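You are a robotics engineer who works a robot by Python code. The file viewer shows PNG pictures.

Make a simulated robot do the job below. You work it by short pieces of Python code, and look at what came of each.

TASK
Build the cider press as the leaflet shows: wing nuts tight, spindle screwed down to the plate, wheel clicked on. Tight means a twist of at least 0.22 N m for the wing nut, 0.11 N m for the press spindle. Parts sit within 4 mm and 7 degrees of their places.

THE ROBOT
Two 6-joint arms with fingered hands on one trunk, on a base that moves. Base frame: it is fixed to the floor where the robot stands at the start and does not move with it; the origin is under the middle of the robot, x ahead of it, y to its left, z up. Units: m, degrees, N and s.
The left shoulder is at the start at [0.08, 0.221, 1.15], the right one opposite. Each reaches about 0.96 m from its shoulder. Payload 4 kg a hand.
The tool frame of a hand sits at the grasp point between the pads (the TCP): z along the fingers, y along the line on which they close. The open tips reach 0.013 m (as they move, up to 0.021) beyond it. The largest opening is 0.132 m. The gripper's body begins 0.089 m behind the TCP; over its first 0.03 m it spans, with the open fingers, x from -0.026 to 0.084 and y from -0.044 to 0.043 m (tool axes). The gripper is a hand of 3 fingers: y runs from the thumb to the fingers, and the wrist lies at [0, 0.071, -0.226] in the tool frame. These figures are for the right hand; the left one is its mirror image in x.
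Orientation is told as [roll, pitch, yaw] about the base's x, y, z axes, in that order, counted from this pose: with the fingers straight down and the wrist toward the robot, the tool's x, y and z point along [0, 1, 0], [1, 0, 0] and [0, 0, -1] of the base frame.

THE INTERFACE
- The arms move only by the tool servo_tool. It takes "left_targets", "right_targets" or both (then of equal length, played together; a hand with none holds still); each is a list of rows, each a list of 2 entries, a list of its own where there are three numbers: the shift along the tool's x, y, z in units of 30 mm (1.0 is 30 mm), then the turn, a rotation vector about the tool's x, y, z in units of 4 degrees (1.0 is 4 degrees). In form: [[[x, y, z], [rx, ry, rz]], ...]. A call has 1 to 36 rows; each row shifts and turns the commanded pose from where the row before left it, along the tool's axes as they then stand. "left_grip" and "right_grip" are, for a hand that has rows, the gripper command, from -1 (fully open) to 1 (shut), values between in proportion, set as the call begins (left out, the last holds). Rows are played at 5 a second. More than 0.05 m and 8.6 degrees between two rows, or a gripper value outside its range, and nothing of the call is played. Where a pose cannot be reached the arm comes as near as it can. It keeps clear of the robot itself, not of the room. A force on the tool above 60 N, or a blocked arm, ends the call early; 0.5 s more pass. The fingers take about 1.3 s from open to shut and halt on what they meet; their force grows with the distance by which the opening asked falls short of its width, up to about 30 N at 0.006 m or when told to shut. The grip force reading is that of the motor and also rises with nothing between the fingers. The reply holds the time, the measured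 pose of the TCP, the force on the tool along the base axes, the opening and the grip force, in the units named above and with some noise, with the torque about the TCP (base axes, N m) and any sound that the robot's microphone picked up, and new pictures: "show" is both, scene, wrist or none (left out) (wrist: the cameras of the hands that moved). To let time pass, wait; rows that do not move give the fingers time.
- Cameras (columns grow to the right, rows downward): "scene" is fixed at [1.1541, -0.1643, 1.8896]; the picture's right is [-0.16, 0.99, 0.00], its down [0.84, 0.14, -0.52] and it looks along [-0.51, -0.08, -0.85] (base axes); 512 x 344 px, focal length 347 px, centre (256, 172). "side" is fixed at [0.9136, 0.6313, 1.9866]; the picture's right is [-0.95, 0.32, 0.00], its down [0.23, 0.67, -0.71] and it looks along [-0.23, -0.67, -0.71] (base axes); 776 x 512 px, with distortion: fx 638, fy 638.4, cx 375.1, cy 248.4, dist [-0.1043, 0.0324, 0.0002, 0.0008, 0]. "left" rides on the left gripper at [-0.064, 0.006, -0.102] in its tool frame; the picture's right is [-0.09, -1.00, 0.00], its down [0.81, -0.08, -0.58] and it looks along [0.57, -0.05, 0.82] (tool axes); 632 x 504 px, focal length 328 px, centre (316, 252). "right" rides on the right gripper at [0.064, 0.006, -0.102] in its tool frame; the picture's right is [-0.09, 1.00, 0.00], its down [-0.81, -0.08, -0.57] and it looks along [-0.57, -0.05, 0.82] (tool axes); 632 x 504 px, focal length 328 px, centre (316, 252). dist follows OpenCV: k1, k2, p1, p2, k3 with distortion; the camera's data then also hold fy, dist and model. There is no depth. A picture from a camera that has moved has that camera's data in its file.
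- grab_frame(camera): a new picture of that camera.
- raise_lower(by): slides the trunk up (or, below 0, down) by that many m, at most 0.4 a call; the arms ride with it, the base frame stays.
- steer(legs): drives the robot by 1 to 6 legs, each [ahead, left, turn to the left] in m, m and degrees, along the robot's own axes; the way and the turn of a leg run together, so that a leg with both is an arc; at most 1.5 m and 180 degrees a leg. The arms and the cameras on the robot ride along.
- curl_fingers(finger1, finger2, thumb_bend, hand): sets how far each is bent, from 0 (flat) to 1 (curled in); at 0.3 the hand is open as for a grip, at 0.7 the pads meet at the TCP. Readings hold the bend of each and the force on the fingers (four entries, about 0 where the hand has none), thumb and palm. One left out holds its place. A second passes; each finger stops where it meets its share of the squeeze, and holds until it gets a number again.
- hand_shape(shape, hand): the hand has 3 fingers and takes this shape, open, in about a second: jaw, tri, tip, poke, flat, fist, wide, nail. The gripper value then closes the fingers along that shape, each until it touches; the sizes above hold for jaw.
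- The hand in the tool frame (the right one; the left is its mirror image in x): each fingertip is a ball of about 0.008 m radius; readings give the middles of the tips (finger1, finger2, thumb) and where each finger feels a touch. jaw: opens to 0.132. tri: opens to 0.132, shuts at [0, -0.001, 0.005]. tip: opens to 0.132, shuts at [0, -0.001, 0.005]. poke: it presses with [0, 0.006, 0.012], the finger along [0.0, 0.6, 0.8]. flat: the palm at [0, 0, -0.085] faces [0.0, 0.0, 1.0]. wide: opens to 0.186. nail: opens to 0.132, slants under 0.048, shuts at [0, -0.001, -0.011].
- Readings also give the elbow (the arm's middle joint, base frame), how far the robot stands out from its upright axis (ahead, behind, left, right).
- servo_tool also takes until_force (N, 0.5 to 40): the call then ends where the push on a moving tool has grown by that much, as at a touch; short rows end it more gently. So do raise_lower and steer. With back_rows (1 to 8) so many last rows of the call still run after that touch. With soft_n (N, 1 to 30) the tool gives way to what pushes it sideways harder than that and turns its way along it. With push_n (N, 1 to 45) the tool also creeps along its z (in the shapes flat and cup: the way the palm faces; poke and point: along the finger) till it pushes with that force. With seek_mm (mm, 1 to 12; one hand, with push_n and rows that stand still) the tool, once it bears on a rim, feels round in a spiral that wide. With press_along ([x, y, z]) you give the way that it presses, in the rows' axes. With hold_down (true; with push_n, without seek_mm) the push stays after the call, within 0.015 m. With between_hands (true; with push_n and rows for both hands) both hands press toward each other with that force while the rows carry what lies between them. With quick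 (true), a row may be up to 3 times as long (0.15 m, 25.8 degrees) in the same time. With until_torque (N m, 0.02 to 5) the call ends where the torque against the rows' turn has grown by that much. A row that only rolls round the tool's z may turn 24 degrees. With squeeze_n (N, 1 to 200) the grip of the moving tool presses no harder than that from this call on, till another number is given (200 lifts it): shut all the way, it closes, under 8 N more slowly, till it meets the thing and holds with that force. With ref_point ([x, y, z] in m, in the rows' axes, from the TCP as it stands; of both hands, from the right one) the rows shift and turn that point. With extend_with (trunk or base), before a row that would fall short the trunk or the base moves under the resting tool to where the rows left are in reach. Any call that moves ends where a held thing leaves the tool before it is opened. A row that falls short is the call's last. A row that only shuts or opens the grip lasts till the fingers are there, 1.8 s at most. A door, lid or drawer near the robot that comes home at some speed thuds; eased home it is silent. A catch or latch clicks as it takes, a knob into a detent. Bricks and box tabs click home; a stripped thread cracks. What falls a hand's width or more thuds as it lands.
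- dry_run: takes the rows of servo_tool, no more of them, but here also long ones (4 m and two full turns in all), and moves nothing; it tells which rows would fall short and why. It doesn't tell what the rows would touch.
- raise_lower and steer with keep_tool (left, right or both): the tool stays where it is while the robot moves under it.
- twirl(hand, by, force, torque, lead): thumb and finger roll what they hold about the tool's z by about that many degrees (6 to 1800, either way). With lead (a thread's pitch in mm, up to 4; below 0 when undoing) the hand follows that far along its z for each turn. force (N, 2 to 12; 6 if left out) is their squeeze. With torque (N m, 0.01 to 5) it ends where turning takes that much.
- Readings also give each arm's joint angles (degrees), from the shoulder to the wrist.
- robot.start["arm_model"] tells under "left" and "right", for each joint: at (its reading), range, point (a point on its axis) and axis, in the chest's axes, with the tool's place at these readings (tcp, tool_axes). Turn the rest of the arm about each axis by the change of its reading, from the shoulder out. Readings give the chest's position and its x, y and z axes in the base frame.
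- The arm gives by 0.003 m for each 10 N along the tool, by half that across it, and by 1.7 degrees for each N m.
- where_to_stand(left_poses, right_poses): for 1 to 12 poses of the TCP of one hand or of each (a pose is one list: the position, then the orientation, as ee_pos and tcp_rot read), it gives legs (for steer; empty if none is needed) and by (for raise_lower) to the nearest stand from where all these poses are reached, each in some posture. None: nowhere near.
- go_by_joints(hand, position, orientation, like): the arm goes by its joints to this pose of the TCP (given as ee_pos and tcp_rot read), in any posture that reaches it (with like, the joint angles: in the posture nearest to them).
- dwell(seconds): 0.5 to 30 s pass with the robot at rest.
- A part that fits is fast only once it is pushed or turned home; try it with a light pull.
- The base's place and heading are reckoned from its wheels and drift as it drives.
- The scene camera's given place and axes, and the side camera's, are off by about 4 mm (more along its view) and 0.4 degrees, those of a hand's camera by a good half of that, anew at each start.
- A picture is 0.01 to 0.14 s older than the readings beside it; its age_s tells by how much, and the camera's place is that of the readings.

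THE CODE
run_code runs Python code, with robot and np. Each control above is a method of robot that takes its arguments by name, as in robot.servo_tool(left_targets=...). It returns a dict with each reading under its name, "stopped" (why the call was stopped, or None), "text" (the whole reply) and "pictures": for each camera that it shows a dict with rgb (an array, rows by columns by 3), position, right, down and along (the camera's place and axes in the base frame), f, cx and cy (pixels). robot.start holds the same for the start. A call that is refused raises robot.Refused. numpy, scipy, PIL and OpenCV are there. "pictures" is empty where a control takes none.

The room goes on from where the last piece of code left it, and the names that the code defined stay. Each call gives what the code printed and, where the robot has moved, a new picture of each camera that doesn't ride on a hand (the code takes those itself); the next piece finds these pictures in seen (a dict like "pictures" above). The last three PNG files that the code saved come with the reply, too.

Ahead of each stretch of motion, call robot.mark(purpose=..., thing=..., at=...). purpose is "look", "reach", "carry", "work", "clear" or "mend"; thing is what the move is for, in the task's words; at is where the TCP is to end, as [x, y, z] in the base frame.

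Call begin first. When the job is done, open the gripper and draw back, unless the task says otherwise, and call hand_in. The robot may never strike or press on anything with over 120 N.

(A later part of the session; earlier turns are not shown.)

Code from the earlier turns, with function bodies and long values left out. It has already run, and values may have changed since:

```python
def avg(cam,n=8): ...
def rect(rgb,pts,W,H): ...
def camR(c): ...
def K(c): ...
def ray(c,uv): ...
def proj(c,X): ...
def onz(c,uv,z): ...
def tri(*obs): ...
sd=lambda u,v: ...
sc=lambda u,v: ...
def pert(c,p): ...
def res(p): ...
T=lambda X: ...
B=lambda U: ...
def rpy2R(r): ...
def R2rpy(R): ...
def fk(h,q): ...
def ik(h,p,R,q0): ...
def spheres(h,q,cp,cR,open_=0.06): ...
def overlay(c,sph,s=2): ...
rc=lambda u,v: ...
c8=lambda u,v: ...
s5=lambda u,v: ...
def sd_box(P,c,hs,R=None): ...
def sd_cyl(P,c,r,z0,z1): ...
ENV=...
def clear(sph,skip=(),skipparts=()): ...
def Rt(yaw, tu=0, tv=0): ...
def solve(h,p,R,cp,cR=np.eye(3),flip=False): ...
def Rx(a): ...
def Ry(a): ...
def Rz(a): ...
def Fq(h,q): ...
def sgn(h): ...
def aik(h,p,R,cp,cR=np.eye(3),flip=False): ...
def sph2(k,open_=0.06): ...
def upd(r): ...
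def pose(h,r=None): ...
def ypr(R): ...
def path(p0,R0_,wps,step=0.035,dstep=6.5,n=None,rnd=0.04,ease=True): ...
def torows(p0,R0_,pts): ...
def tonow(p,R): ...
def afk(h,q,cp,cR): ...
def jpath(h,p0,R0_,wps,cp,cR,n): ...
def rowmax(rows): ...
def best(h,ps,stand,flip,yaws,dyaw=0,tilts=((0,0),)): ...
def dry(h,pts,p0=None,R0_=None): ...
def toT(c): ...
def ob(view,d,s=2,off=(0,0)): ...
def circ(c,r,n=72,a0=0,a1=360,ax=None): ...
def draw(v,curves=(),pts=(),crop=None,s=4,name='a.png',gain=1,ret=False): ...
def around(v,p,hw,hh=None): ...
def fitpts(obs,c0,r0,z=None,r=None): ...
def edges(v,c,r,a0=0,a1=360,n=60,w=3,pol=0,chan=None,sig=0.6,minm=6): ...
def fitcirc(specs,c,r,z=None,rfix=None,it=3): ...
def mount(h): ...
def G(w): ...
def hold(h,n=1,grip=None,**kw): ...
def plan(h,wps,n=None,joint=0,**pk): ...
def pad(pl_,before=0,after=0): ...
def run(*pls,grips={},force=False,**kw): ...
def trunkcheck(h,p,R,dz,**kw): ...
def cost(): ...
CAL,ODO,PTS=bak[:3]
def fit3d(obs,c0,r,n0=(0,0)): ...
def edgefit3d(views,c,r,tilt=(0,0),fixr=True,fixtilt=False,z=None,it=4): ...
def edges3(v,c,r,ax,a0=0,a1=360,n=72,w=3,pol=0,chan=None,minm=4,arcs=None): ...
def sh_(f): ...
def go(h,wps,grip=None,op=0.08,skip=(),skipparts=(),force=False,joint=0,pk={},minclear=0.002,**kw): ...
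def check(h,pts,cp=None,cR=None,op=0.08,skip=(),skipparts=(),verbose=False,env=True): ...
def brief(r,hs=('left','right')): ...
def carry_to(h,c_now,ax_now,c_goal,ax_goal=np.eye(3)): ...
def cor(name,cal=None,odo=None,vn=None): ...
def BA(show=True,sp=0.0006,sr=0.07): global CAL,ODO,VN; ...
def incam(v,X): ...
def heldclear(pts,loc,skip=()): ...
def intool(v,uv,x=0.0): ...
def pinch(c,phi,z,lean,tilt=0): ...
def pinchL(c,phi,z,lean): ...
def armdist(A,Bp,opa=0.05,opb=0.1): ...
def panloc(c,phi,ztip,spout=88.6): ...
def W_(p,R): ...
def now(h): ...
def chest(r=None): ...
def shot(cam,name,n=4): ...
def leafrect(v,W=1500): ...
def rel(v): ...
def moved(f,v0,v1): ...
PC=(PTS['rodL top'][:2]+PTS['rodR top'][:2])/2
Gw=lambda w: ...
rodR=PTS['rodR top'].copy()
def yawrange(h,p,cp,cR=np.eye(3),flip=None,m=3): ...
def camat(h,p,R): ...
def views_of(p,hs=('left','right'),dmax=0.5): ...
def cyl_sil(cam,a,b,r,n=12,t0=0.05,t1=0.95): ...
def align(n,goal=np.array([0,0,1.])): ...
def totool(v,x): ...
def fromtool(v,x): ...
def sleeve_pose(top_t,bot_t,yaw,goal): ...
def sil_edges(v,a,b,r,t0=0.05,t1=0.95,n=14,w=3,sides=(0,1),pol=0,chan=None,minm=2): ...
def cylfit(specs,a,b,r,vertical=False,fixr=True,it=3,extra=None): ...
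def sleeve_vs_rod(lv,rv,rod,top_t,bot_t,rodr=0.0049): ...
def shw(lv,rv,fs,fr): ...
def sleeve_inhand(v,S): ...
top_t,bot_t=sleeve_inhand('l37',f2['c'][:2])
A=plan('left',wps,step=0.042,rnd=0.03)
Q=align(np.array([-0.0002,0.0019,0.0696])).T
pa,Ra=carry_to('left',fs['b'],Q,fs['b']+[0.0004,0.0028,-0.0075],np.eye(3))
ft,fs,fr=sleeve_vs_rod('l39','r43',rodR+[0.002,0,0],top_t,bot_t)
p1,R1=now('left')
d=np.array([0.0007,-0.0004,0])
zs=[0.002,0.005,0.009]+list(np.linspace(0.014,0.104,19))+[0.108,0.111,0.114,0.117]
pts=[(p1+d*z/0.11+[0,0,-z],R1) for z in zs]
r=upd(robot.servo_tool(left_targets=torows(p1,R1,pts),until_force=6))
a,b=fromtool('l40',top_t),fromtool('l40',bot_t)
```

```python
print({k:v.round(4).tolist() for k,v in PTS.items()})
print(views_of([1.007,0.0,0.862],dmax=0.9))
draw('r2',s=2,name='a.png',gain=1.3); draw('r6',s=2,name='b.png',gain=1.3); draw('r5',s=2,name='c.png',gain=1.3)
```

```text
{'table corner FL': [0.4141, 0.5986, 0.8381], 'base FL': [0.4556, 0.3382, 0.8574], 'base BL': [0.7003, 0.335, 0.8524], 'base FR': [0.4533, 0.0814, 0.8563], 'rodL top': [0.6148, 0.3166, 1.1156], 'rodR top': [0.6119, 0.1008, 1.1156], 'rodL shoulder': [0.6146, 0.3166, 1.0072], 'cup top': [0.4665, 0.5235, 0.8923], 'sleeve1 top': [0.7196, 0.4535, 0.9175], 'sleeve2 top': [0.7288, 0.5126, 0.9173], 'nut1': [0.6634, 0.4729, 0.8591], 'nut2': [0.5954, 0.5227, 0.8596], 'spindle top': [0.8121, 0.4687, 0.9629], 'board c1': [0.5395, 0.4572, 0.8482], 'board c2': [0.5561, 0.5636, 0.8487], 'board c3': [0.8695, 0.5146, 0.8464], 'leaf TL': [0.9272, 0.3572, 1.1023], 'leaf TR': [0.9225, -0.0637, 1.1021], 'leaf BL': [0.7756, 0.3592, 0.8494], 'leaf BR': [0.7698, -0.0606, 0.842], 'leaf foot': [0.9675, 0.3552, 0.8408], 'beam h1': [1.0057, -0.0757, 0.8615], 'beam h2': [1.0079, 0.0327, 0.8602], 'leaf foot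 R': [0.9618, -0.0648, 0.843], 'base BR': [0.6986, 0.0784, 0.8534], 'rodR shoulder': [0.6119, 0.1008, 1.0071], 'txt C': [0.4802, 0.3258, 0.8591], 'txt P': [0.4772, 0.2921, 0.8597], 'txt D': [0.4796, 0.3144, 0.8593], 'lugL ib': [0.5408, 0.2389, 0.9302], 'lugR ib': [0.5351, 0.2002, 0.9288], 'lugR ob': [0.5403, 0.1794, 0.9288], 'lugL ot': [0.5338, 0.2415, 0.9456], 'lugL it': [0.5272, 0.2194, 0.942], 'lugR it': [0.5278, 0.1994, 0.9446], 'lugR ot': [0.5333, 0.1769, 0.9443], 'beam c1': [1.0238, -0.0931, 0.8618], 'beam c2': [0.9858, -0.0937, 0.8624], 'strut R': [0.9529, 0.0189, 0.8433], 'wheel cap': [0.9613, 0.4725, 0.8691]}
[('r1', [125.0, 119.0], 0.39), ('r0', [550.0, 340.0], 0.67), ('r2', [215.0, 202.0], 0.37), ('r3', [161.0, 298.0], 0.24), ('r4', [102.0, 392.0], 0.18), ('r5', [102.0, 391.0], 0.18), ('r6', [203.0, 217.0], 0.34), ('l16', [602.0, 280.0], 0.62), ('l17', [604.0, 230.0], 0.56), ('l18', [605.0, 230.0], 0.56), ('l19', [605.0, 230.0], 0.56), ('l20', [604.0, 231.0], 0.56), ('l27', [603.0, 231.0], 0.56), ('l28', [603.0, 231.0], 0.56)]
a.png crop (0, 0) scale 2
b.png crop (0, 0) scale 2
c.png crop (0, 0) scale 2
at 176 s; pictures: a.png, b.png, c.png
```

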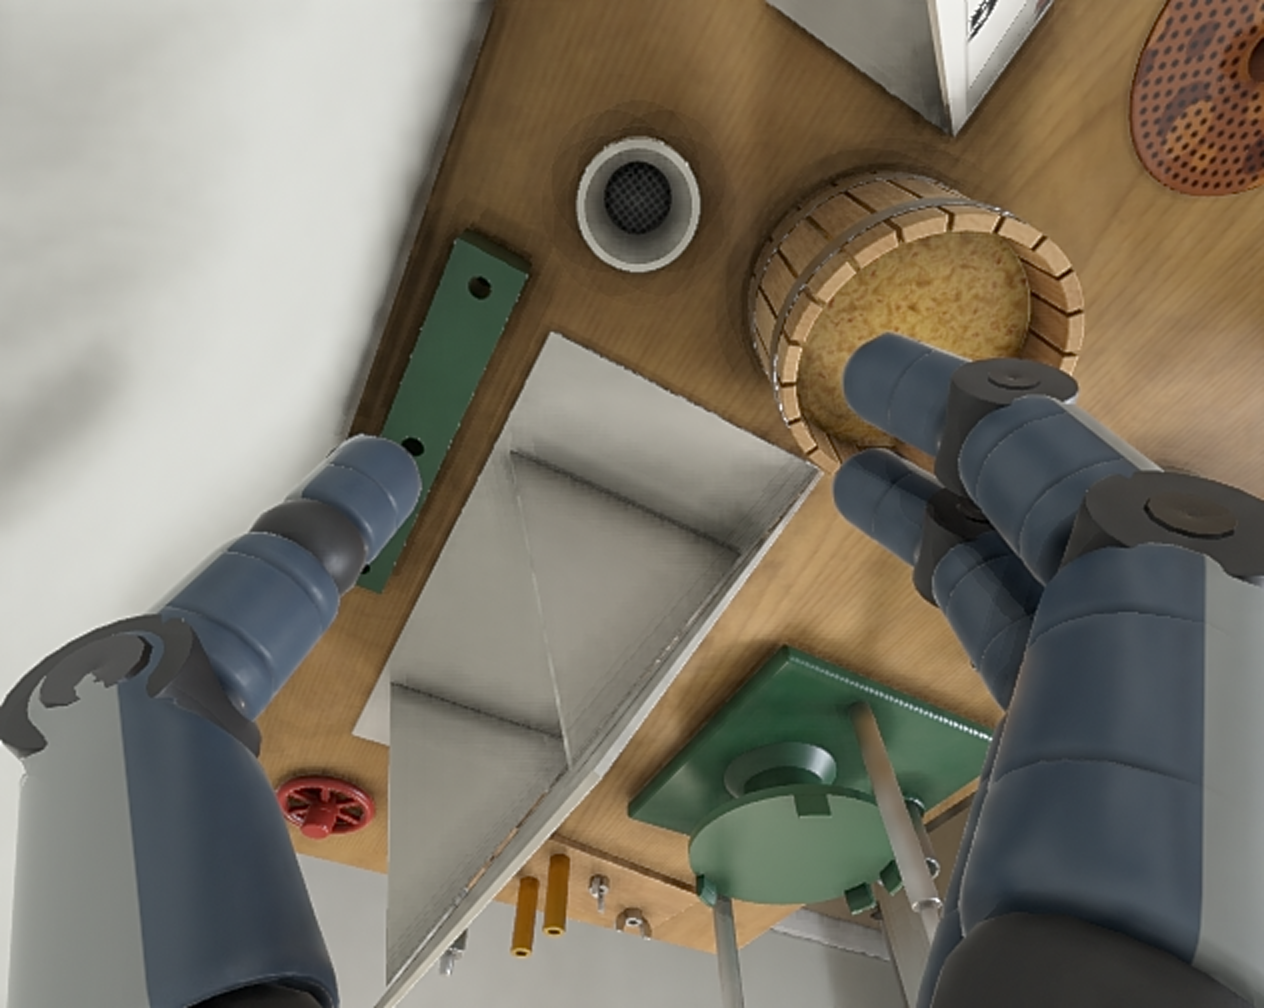

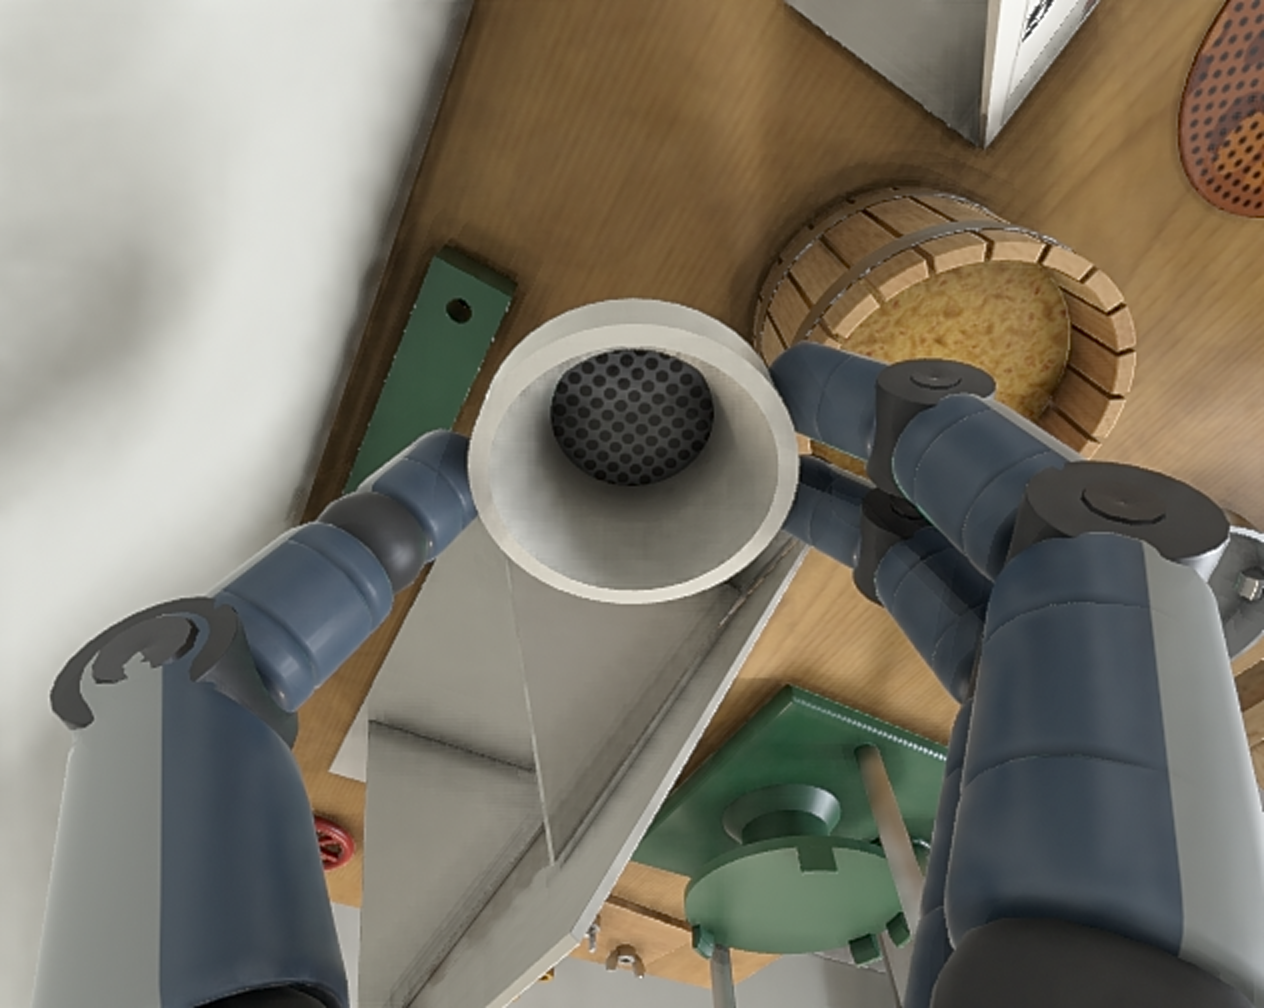

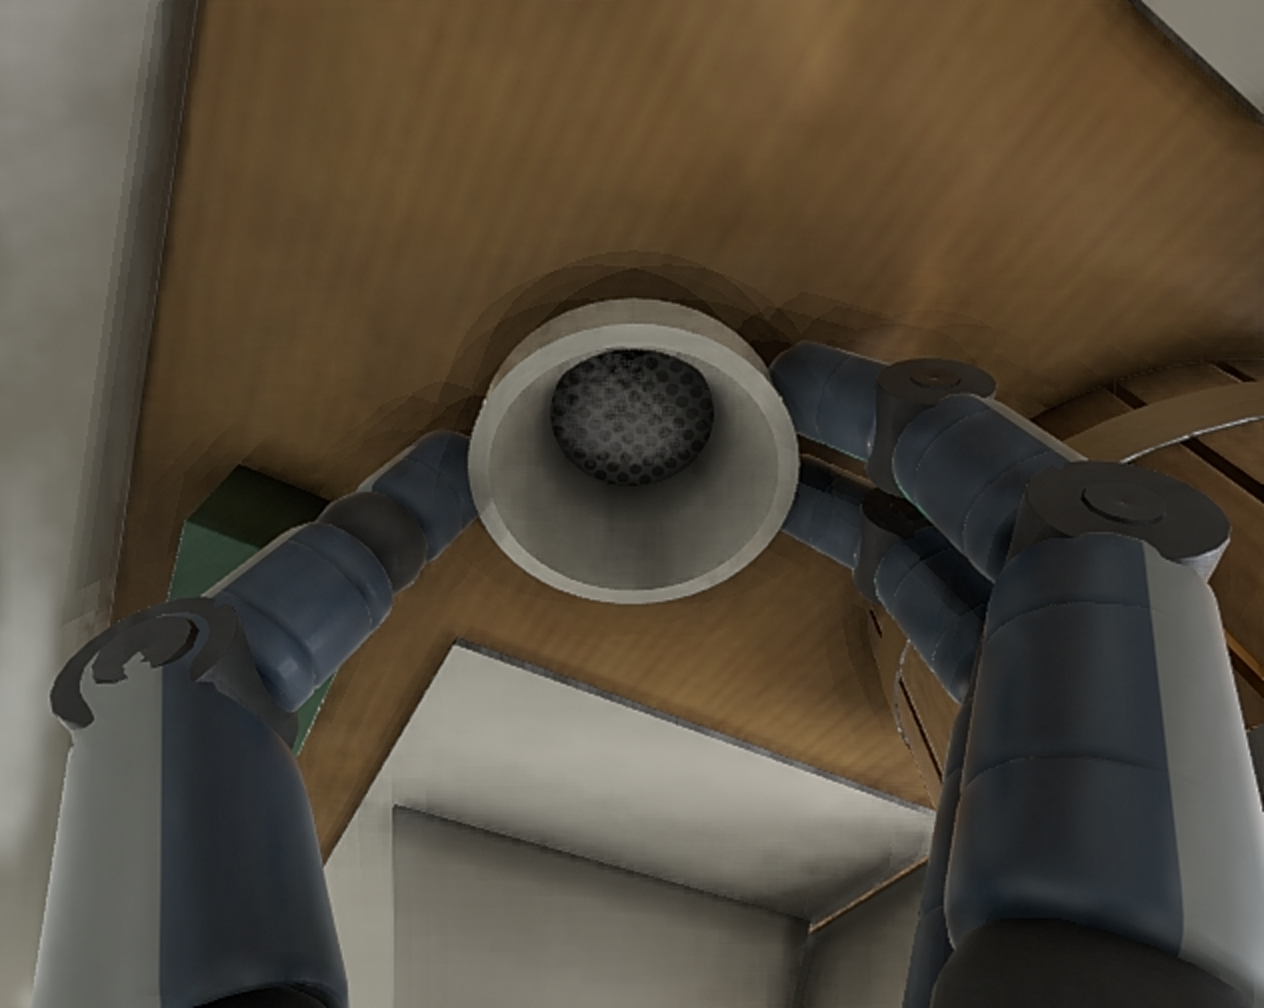

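```python
draw('sc30',crop=(65,222,115,288),s=14,name='a.png',gain=1.2)
draw('sd30',crop=(135,120,195,192),s=14,name='b.png',gain=1.2)
for nm,v,uv,x in [('f dist 48','r33',(922,378),0.023),('f mid 48','r33',(1112,500),0.025),('f dist 60','r32',(957,380),0.023),('f mid 60','r32',(1145,507),0.025),('t mid 48','r33',(140,655),0.012),('t mid 60','r32',(112,665),0.012),('t dist 48','r33',(380,537),0.0),('f dist 122','r26',(1100,378),0.023),('f mid 122','r26',(1212,520),0.025),('t mid 122','r26',(100,675),0.012),('f dist 23','r35',(2*(130+1157/4),2*760/4),0.023)]:
    print(nm,intool(v,np.array(uv)/2,x))
c=cor('r5')
for uv in [(198,0),(160,290),(112,620)]: print(onz(c,np.array(uv)/2,0.84).round(4))
c=cor('r2')
for uv in [(494,0),(420,220),(350,425)]: print(onz(c,np.array(uv)/2,0.84).round(4))
print(tri((cor('r2'),np.array([569,764])/2),(cor('r6'),np.array([552,862])/2)))
```

```text
a.png crop (65, 222) scale 14
b.png crop (135, 120) scale 14
f dist 48 [ 0.023   0.0412 -0.0161]
f mid 48 [ 0.025   0.0466 -0.0489]
f dist 60 [ 0.023   0.0452 -0.0176]
f mid 60 [ 0.025   0.0487 -0.0503]
t mid 48 [ 0.012  -0.0565 -0.0474]
t mid 60 [ 0.012  -0.059  -0.0487]
t dist 48 [ 0.     -0.0436 -0.0116]
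f dist 122 [ 0.023   0.0635 -0.0195]
f mid 122 [ 0.025   0.0541 -0.0522]
t mid 122 [ 0.012  -0.0596 -0.0495]
f dist 23 [ 0.023   0.0327 -0.013 ]
[ 1.0443 -0.1761  0.84  ]
[ 1.0442 -0.126   0.84  ]
[ 1.0452 -0.0253  0.84  ]
[ 1.0454 -0.1881  0.84  ]
[ 1.0461 -0.0858  0.84  ]
[1.0476 0.0496 0.84  ]
(array([0.8989, 0.0088, 1.051 ]), [0.6, 0.6])
at 176 s; pictures: a.png, b.png
```

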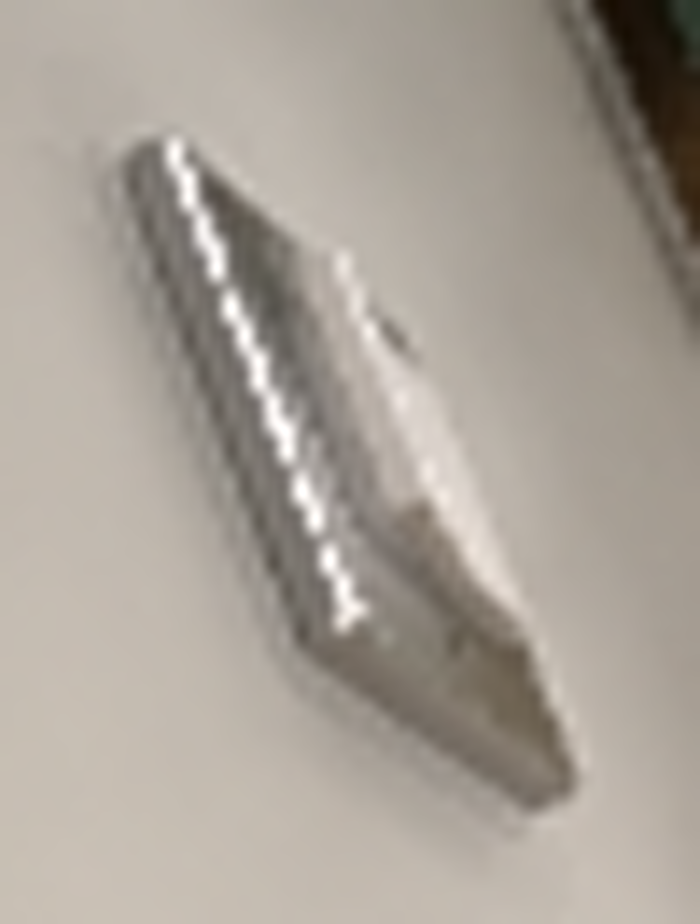

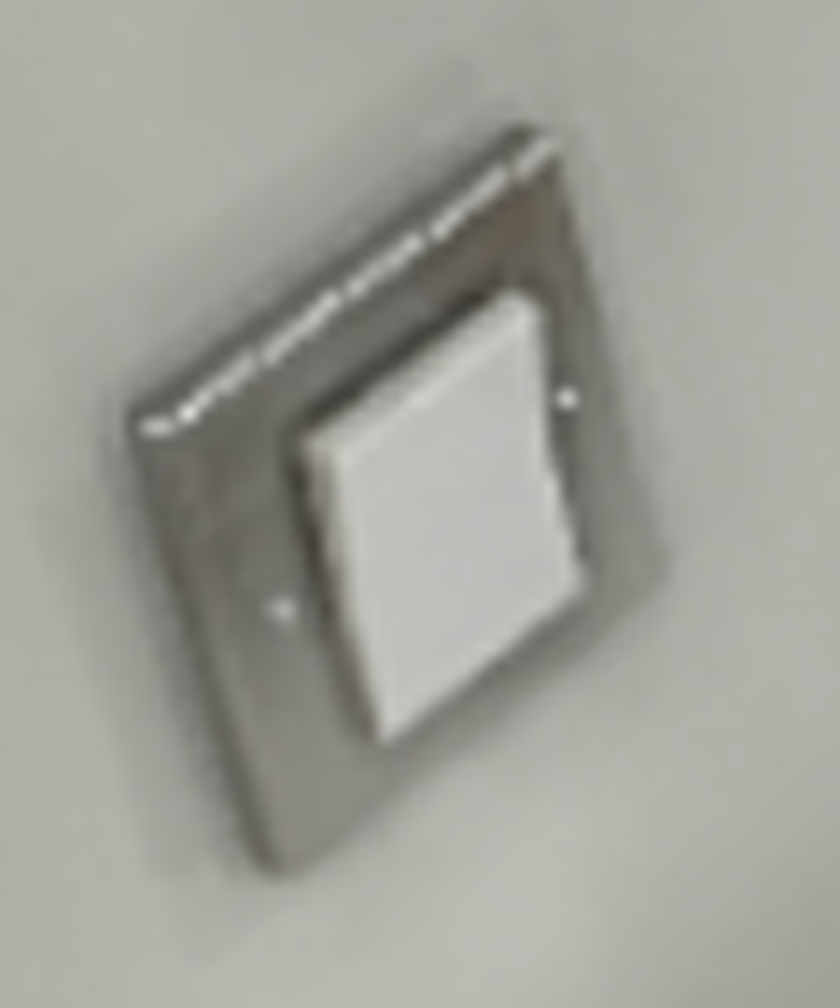

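```python
A_=lambda x,y:np.array([65+x/14,222+y/14]); B_=lambda x,y:np.array([135+x/14,120+y/14])
for nm,a,b in [('top right back',(122,160),(520,120)),('top left back',(295,640),(125,412)),('bottom left back',(530,815),(260,870)),('top right front',(178,135),(565,143)),('top left front',(360,620),(165,440))]:
    print(nm,tri((cor('sc30'),A_(*a)),(cor('sd30'),B_(*b))))
# baseboard in the side picture: floor line and top line
c=cor('sd30')
for uv in [(385,1018),(440,945),(535,850)]: print('floor',onz(c,np.array(uv)/2,0.0).round(3))
draw('sd30',crop=(130,300,290,512),s=5,name='a.png',gain=1.3)
draw('r3',crop=(90,0,260,300),s=4,name='b.png',gain=1.6)
```

```text
top right back (array([1.0535, 0.3423, 1.231 ]), [0.6, 0.6])
top left back (array([1.056 , 0.4232, 1.2292]), [0.7, 0.7])
bottom left back (array([1.0561, 0.4243, 1.1438]), [0.2, 0.2])
top right front (array([1.0461, 0.3412, 1.2285]), [0.7, 0.7])
top left front (array([1.048 , 0.424 , 1.2273]), [0.4, 0.4])
floor [1.039 0.676 0.   ]
floor [1.041 0.532 0.   ]
floor [1.008 0.308 0.   ]
a.png crop (130, 300) scale 5
b.png crop (90, 0) scale 4
at 176 s; pictures: a.png, b.png
```

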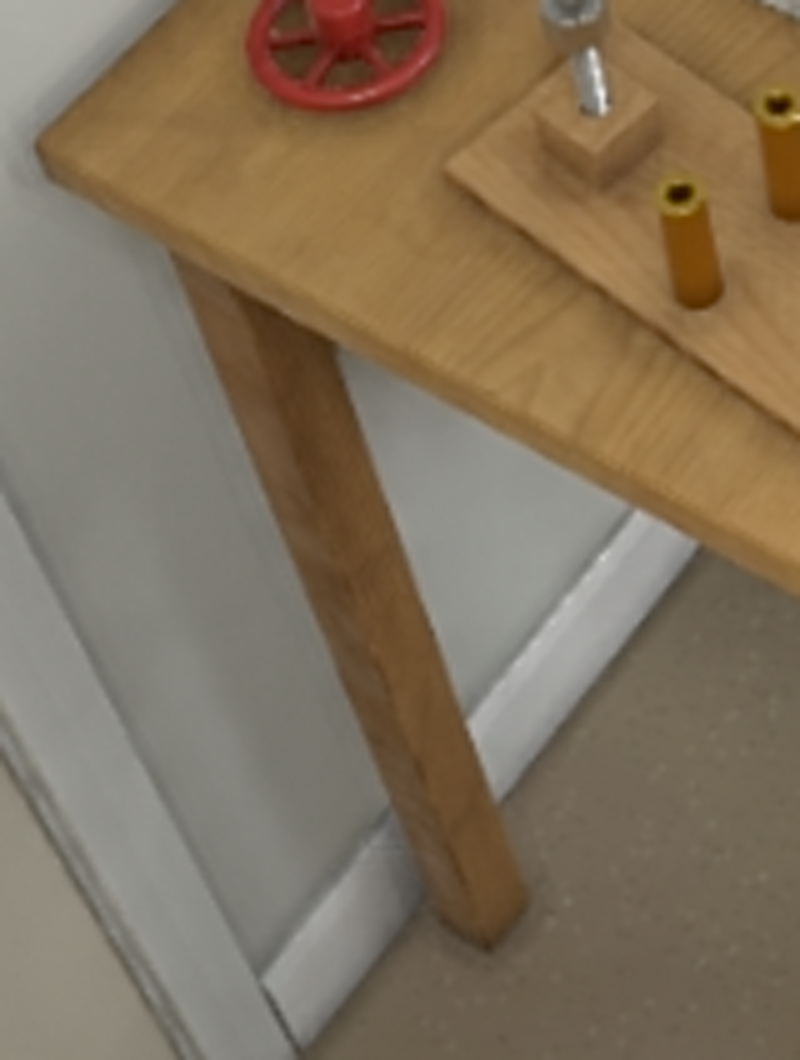

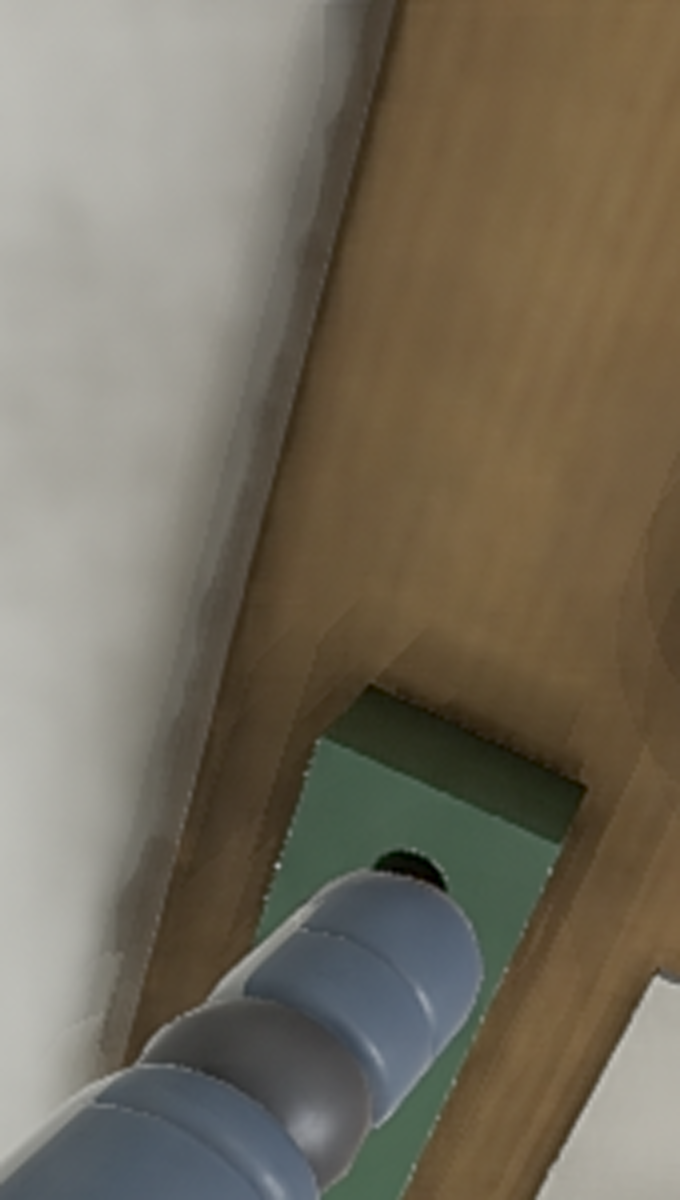

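```python
def sphere_outline(cam,c,r,n=36):
    d=cam['position']-c; d/=np.linalg.norm(d); e=np.cross(d,[0,0,1.]); e/=np.linalg.norm(e); f=np.cross(d,e); a=np.linspace(0,2*np.pi,n,endpoint=False)
    return c+r*(np.cos(a)[:,None]*e+np.sin(a)[:,None]*f)
def ov(view,hv,loc,crop,s,name):
    c=cor(view); draw(view,[sphere_outline(c,fromtool(hv,x),r) for x,r in loc],crop=crop,s=s,name=name,gain=1.2)
print(intool('l40',(1075/2,592/2),-0.012), intool('l35',(1075/2,592/2),-0.012))
draw('l40',s=2,name='c.png',gain=1.3)
locL=[((0,-0.016,0.0035),0.008),((0,-0.032,-0.008),0.009),((0,-0.050,-0.042),0.012),((0,-0.035,-0.085),0.013),((0.012,0.031,-0.012),0.009),((0.012,0.042,-0.045),0.012)]
ov('r41','l35',locL,(185,400,285,504),10,'a.png')
ov('r44','l40',locL,(300,310,420,470),7,'b.png')
```

```text
[-0.012  -0.0551 -0.0404] [-0.012  -0.055  -0.0409]
c.png crop (0, 0) scale 2
a.png crop (185, 400) scale 10
b.png crop (300, 310) scale 7
at 176 s; pictures: c.png, a.png, b.png
```

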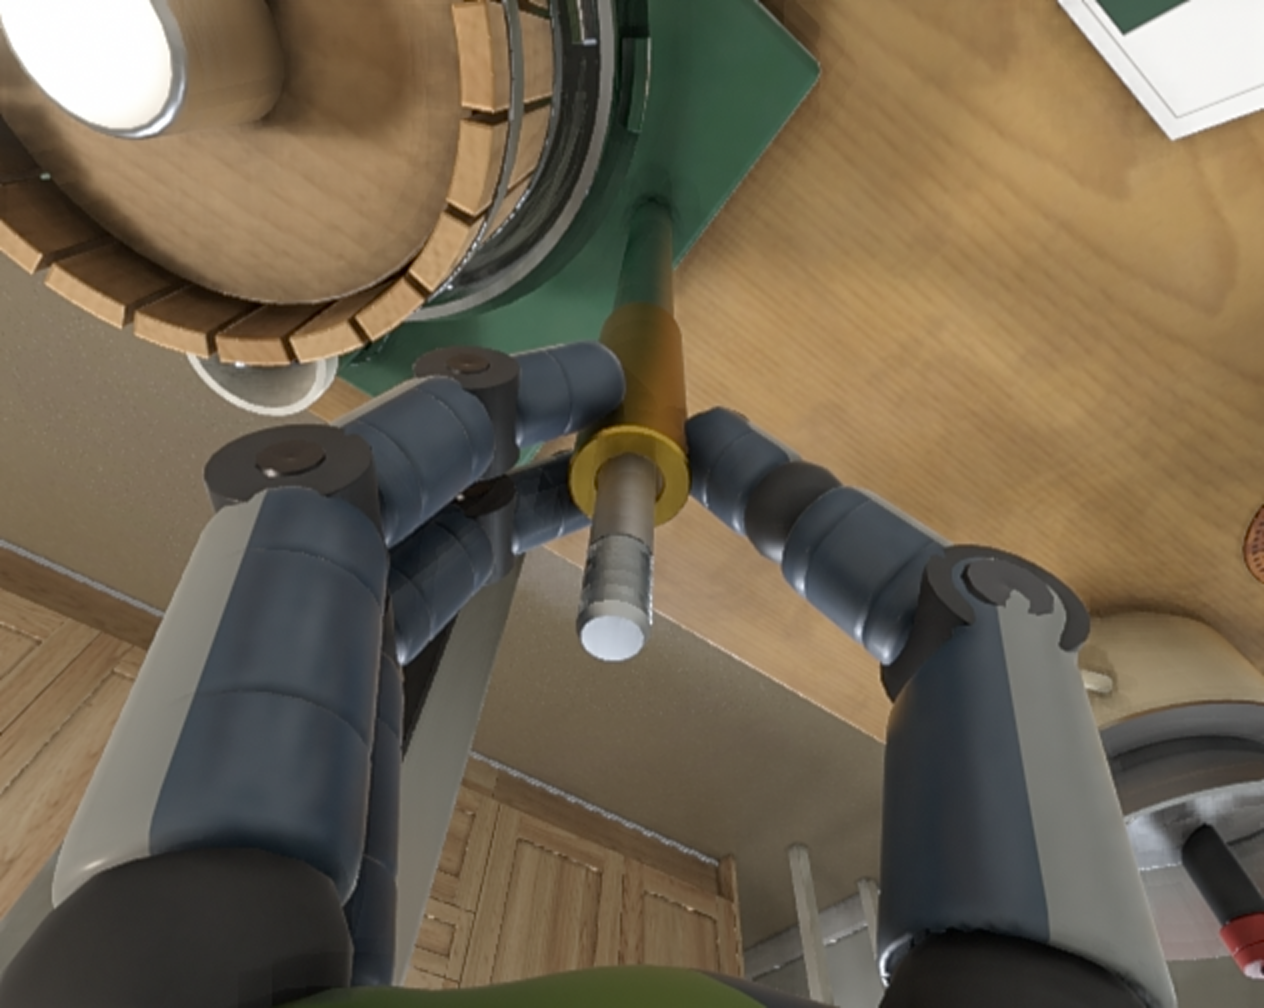

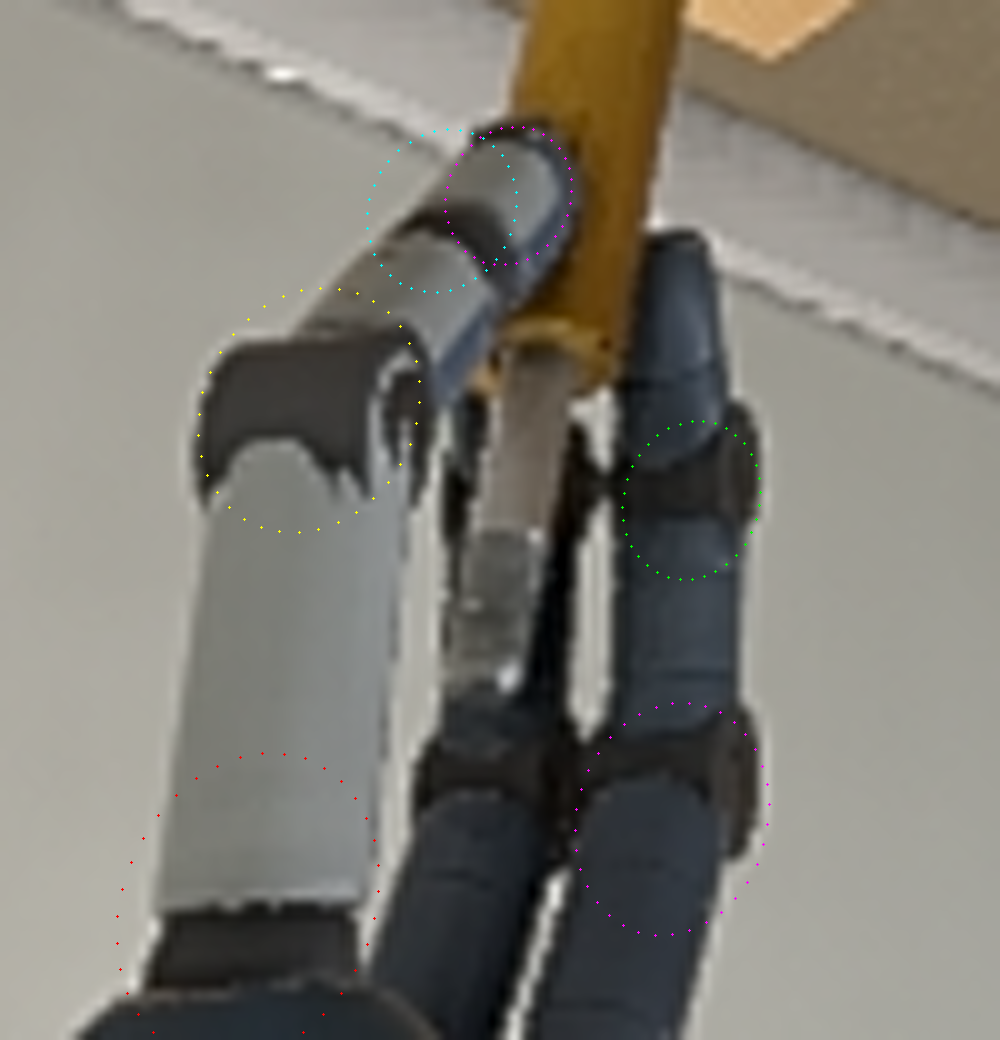

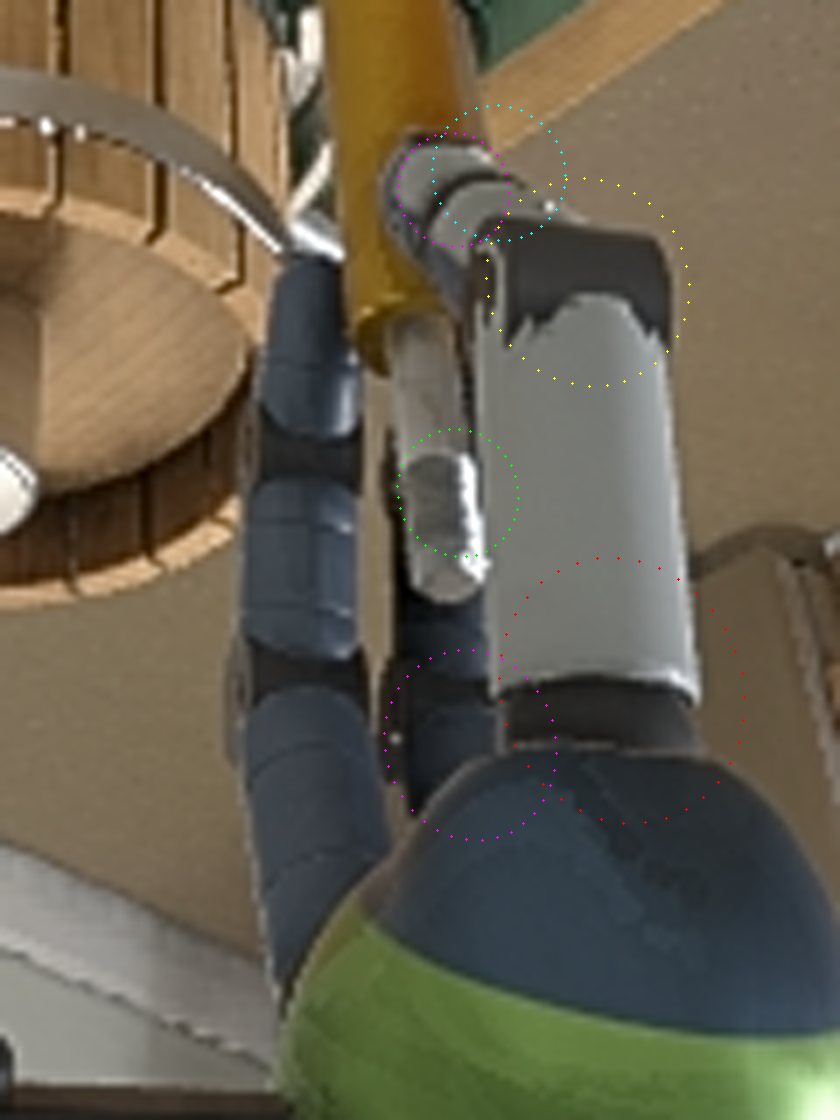

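```python
def fingers_loc(wt,wf):
    """wt, wf: equivalent opening of thumb side and finger side"""
    out=[]
    W=[0.0,0.023,0.048,0.06,0.122,0.14]
    fd=np.array([np.interp(wf,W,[0.026,0.0327,0.0412,0.0452,0.0635,0.069]),np.interp(wf,W,[-0.009,-0.013,-0.0161,-0.0176,-0.0195,-0.0195])])
    fm=np.array([np.interp(wf,W,[0.038,0.042,0.0466,0.0487,0.0541,0.055]),np.interp(wf,W,[-0.042,-0.046,-0.0489,-0.0503,-0.0522,-0.052])])
    td=np.array([np.interp(wt,W,[0.027,0.034,0.0436,0.047,0.066,0.071]),np.interp(wt,W,[-0.006,-0.009,-0.0116,-0.013,-0.017,-0.017])])
    tm=np.array([np.interp(wt,W,[0.043,0.049,0.0555,0.058,0.0596,0.06]),np.interp(wt,W,[-0.039,-0.043,-0.0474,-0.0487,-0.0495,-0.0495])])
    for x,s,ch in [(0.012,1,[(wf/2+0.008,0.005),fd,fm,(0.027,-0.089)]),(-0.012,1,[(wf/2+0.008,0.005),fd,fm,(0.027,-0.089)]),(0,-1,[(wt/2+0.008,0.004),td,tm,(0.031,-0.089)])]:
        ch=np.array([np.array(c) for c in ch]); rs=[0.008,0.009,0.0102,0.0115]
        for i in range(3):
            for t in ((0,0.5) if i==0 else (0,0.33,0.66)):
                c=ch[i]+(ch[i+1]-ch[i])*t; out.append(((x,s*c[0],c[1]),rs[i]+(rs[i+1]-rs[i])*t,'fing'))
    return out
_sph2_old=sph2
def sph2(k,open_=0.06):
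    out=[s for s in _sph2_old(k,0.06) if s[2]!='fing']
    wt,wf=open_ if isinstance(open_,tuple) else (open_,open_)
    return out+[(k['p']+k['R']@np.array(p),r,n) for p,r,n in fingers_loc(wt,wf)]
ENV['wall']=lambda P:1.051-P[:,0]
def sd_strut(P,v0):
    # triangle in the u-z plane: (0.78,0.843),(0.953,0.843),(0.899,1.055)
    A=np.array([[0.78,0.843],[0.954,0.843],[0.899,1.058]]); Q=P[:,[0,2]]; d=np.full(len(P),-9.)
    for i in range(3):
        e=A[(i+1)%3]-A[i]; n=np.array([e[1],-e[0]])/np.linalg.norm(e); d=np.maximum(d,(Q-A[i])@n)
    return np.hypot(np.maximum(d,0),np.maximum(np.abs(P[:,1]-v0)-0.005,0))
ENV['strut']=lambda P:np.minimum(sd_strut(P,0.015),sd_strut(P,0.275))
ENV['switch']=lambda P:sd_box(P,(1.048,0.383,1.187),(0.012,0.045,0.047))
ENV.pop('sleeves',None)
c=cor('r2')
for uv in [(955,135),(768,2)]: print('leaf2 foot',onz(c,np.array(uv)/2,0.843).round(3))
print('place (margin of joints)')
for tu in (10,15,20,25,30):
    row=[]
    for bv in (0.07,0.19,0.25,0.3,0.35,0.4,0.45):
        c_=np.array([0.18,bv,1.585]); ks=[aik('right',np.r_[PC,z],Rt(179.2,tu,-5),c_,np.eye(3),True) for z in (1.09,1.15)]
        row.append((bv,[int(k['q'][4]) for k in ks]))
    print(tu,row)
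print('pick')
for tu in (10,15,20,25,30):
    for bv in (0.07,0.19,0.3):
        row=[]
        for bu,cz in ((0.18,1.2),(0.18,1.3),(0.21,1.3),(0.21,1.4),(0.23,1.45)):
            k=aik('right',(0.985,-0.09,0.856),Rt(179.2,tu,-5),np.array([bu,bv,cz]),np.eye(3),True)
            row.append(None if k is None else (int(k['q'][3]),int(k['q'][4]),int(k['m']),clear(sph2(k,0.05),skip=('beam','wall','table'))))
        print(tu,bv,row)
```

```text
leaf2 foot [ 0.832 -0.244  0.843]
leaf2 foot [ 0.94  -0.244  0.843]
place (margin of joints)
10 [(0.07, [151, 152]), (0.19, [159, 160]), (0.25, [166, 167]), (0.3, [173, 173]), (0.35, [-179, -179]), (0.4, [-170, -171]), (0.45, [-163, -163])]
15 [(0.07, [154, 155]), (0.19, [164, 165]), (0.25, [172, 172]), (0.3, [179, 179]), (0.35, [-171, -172]), (0.4, [-163, -164]), (0.45, [-156, -157])]
20 [(0.07, [158, 159]), (0.19, [170, 171]), (0.25, [178, 179]), (0.3, [-172, -173]), (0.35, [-164, -165]), (0.4, [-156, -157]), (0.45, [-149, -151])]
25 [(0.07, [162, 163]), (0.19, [176, 176]), (0.25, [-174, -174]), (0.3, [-165, -166]), (0.35, [-156, -158]), (0.4, [-149, -151]), (0.45, [-143, -145])]
30 [(0.07, [166, 167]), (0.19, [-177, -177]), (0.25, [-166, -167]), (0.3, [-157, -159]), (0.35, [-149, -151]), (0.4, [-143, -144]), (0.45, [-138, -139])]
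pick
10 0.07 [(62, -173, -9, (-0.002, 'leaf', 'wrist')), (51, -172, -8, (-0.002, 'leaf', 'wrist')), (63, -173, -9, (-0.002, 'leaf', 'wrist')), (44, -171, -7, (-0.002, 'leaf', 'wrist')), (39, -169, -5, (-0.002, 'leaf', 'wrist'))]
10 0.19 [(59, -165, -1, (-0.002, 'leaf', 'wrist')), (48, -163, 0, (-0.001, 'leaf', 'wrist')), (60, -164, 0, (-0.002, 'leaf', 'wrist')), (40, -159, 4, (-0.001, 'leaf', 'wrist')), (34, -154, 9, (-0.0, 'leaf', 'wrist'))]
10 0.3 [(48, -158, 5, (-0.001, 'leaf', 'wrist')), (32, -153, 10, (0.0, 'leaf', 'wrist')), (49, -155, 8, (-0.0, 'leaf', 'wrist')), None, None]
15 0.07 [(62, -168, -4, (0.017, 'leaf', 'wrist')), (50, -166, -2, (0.017, 'leaf', 'wrist')), (62, -167, -3, (0.017, 'leaf', 'wrist')), (43, -162, 1, (0.017, 'leaf', 'wrist')), (37, -159, 4, (0.018, 'leaf', 'wrist'))]
15 0.19 [(58, -160, 3, (0.018, 'leaf', 'wrist')), (45, -156, 7, (0.018, 'leaf', 'wrist')), (58, -157, 6, (0.018, 'leaf', 'wrist')), (36, -150, 13, (0.019, 'leaf', 'wrist')), (29, -145, 17, (0.021, 'leaf', 'wrist'))]
15 0.3 [(45, -152, 11, (0.019, 'leaf', 'wrist')), (23, -145, 11, (0.021, 'leaf', 'wrist')), (45, -149, 14, (0.02, 'leaf', 'wrist')), None, None]
20 0.07 [(61, -162, 1, (0.014, 'mill', 'elbow')), (49, -159, 4, (0.03, 'leaf2', 'wrist')), (61, -160, 3, (0.03, 'leaf2', 'wrist')), (41, -154, 9, (0.031, 'leaf2', 'wrist')), (35, -149, 14, (0.032, 'leaf2', 'wrist'))]
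20 0.19 [(56, -154, 9, (0.031, 'leaf2', 'wrist')), (42, -150, 13, (0.032, 'leaf2', 'wrist')), (56, -151, 12, (0.032, 'leaf2', 'wrist')), (31, -142, 19, (0.035, 'leaf2', 'wrist')), (19, -132, 7, (0.037, 'leaf2', 'wrist'))]
20 0.3 [(40, -146, 17, (0.033, 'leaf2', 'wrist')), None, (40, -143, 20, (0.034, 'leaf2', 'wrist')), None, None]
25 0.07 [(60, -156, 7, (0.006, 'mill', 'elbow')), (47, -152, 11, (0.014, 'leaf2', 'wrist')), (59, -154, 9, (0.014, 'leaf2', 'wrist')), (38, -145, 18, (0.016, 'leaf2', 'wrist')), (30, -138, 18, (0.017, 'leaf2', 'wrist'))]
25 0.19 [(53, -148, 15, (0.015, 'leaf2', 'wrist')), (37, -143, 20, (0.016, 'leaf2', 'wrist')), (52, -145, 18, (0.016, 'leaf2', 'wrist')), (21, -131, 9, (0.02, 'leaf2', 'wrist')), None]
25 0.3 [(33, -141, 21, (0.017, 'leaf2', 'wrist')), None, (32, -137, 20, (0.019, 'leaf2', 'wrist')), None, None]
30 0.07 [(58, -151, 12, (-0.003, 'leaf2', 'wrist')), (44, -145, 18, (-0.001, 'leaf2', 'wrist')), (57, -148, 15, (-0.002, 'leaf2', 'wrist')), (33, -136, 21, (0.001, 'leaf2', 'wrist')), (21, -124, 9, (0.005, 'leaf2', 'wrist'))]
30 0.19 [(50, -143, 20, (-0.001, 'leaf2', 'wrist')), (31, -135, 19, (0.002, 'leaf2', 'wrist')), (48, -139, 24, (0.001, 'leaf2', 'wrist')), None, None]
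30 0.3 [(23, -134, 11, (0.003, 'leaf2', 'wrist')), None, (19, -128, 7, (0.005, 'leaf2', 'wrist')), None, None]
at 176 s; pictures: none, as the robot has not moved
```

```python
print(robot.start['text'][-900:])
shot('side','sd31'); shot('scene','sc31')
c=cor('sd31')
for nm,uv in [('back leg front-left',(130+488/5,300+950/5)),('back leg front-right',(130+527/5,300+905/5)),('back leg back-left',(130+435/5,300+905/5))]: print(nm,onz(c,uv,0.0).round(3))
b=now('right'); cp,cR=chest(); print(cp)
box=lambda hu0,hu1,hv,z:np.array([[cp[0]+a,cp[1]+bb,z] for a in np.linspace(hu0,hu1,30) for bb in(-hv,hv)]+[[cp[0]+a,cp[1]+bb,z] for bb in np.linspace(-hv,hv,30) for a in(hu0,hu1)])
leg=np.array([[0.445+a,0.568-bb,z] for a in(0,0.05) for bb in(0,0.05) for z in np.linspace(0,0.8,30)])
draw('sd31',[box(-0.29,0.29,0.25,0.2),box(-0.29,0.29,0.25,0.0),leg],crop=(330,250,776,512),s=3,name='a.png',gain=1.3)
draw('sc31',[box(-0.29,0.29,0.25,0.2),box(-0.29,0.29,0.25,0.0),leg],crop=(230,100,400,320),s=4,name='b.png',gain=1.3)
```

```text
0.0736, 0.0045], [0.0116, 0.0745, 0.0046], [0.0002, -0.0749, 0.0035]]
left_joint angles: [0.0, 36.9, 0.0, 56.2, 0.0, -104.3, 0.0]
left_elbow: [0.3349, 0.2213, 0.8741]
right_ee_pos: [0.2388, -0.2423, 1.2067]
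right_tcp_rot: [0.0, 0.1, 0.0]
right_contact_force: [-0.3, 0.2, 0.4]
right_moment: [-0.02, -0.03, -0.01]
right_width: 0.1316
right_finger_force: 0.0
right_shape: jaw
right_bend: [0.3, 0.3, 0.3]
right_finger forces: [0.1, 0.1, 0.0, 0.0, 0.0, 0.0]
right_fingertips: [[0.0116, 0.0743, 0.0054], [-0.0121, 0.0738, 0.0052], [-0.0002, -0.0749, 0.004]]
right_joint angles: [5.4, 80.1, 0.0, 132.0, 3.6, 108.1, -3.0]
right_elbow: [0.454, -0.2564, 1.1227]
trunk travel left (down, up): [-0.403, 0.437]
robot x, y, heading: [-0.001, -0.0006, 0.1]
stands out: [0.807, 0.29, 0.292, 0.31]
chest position: [0.0043, -0.0004, 1.1511]
chest axes: [[1.0, 0.0, -0.0033], [0.0, 1.0, 0.0002], [0.0033, -0.0002, 1.0]]
back leg front-left [0.981 0.568 0.   ]
back leg front-right [0.978 0.53  0.   ]
back leg back-left [1.031 0.561 0.   ]
[0.1797 0.0692 1.5826]
a.png crop (330, 250) scale 3
b.png crop (230, 100) scale 4
at 176 s; pictures: a.png, b.png
```

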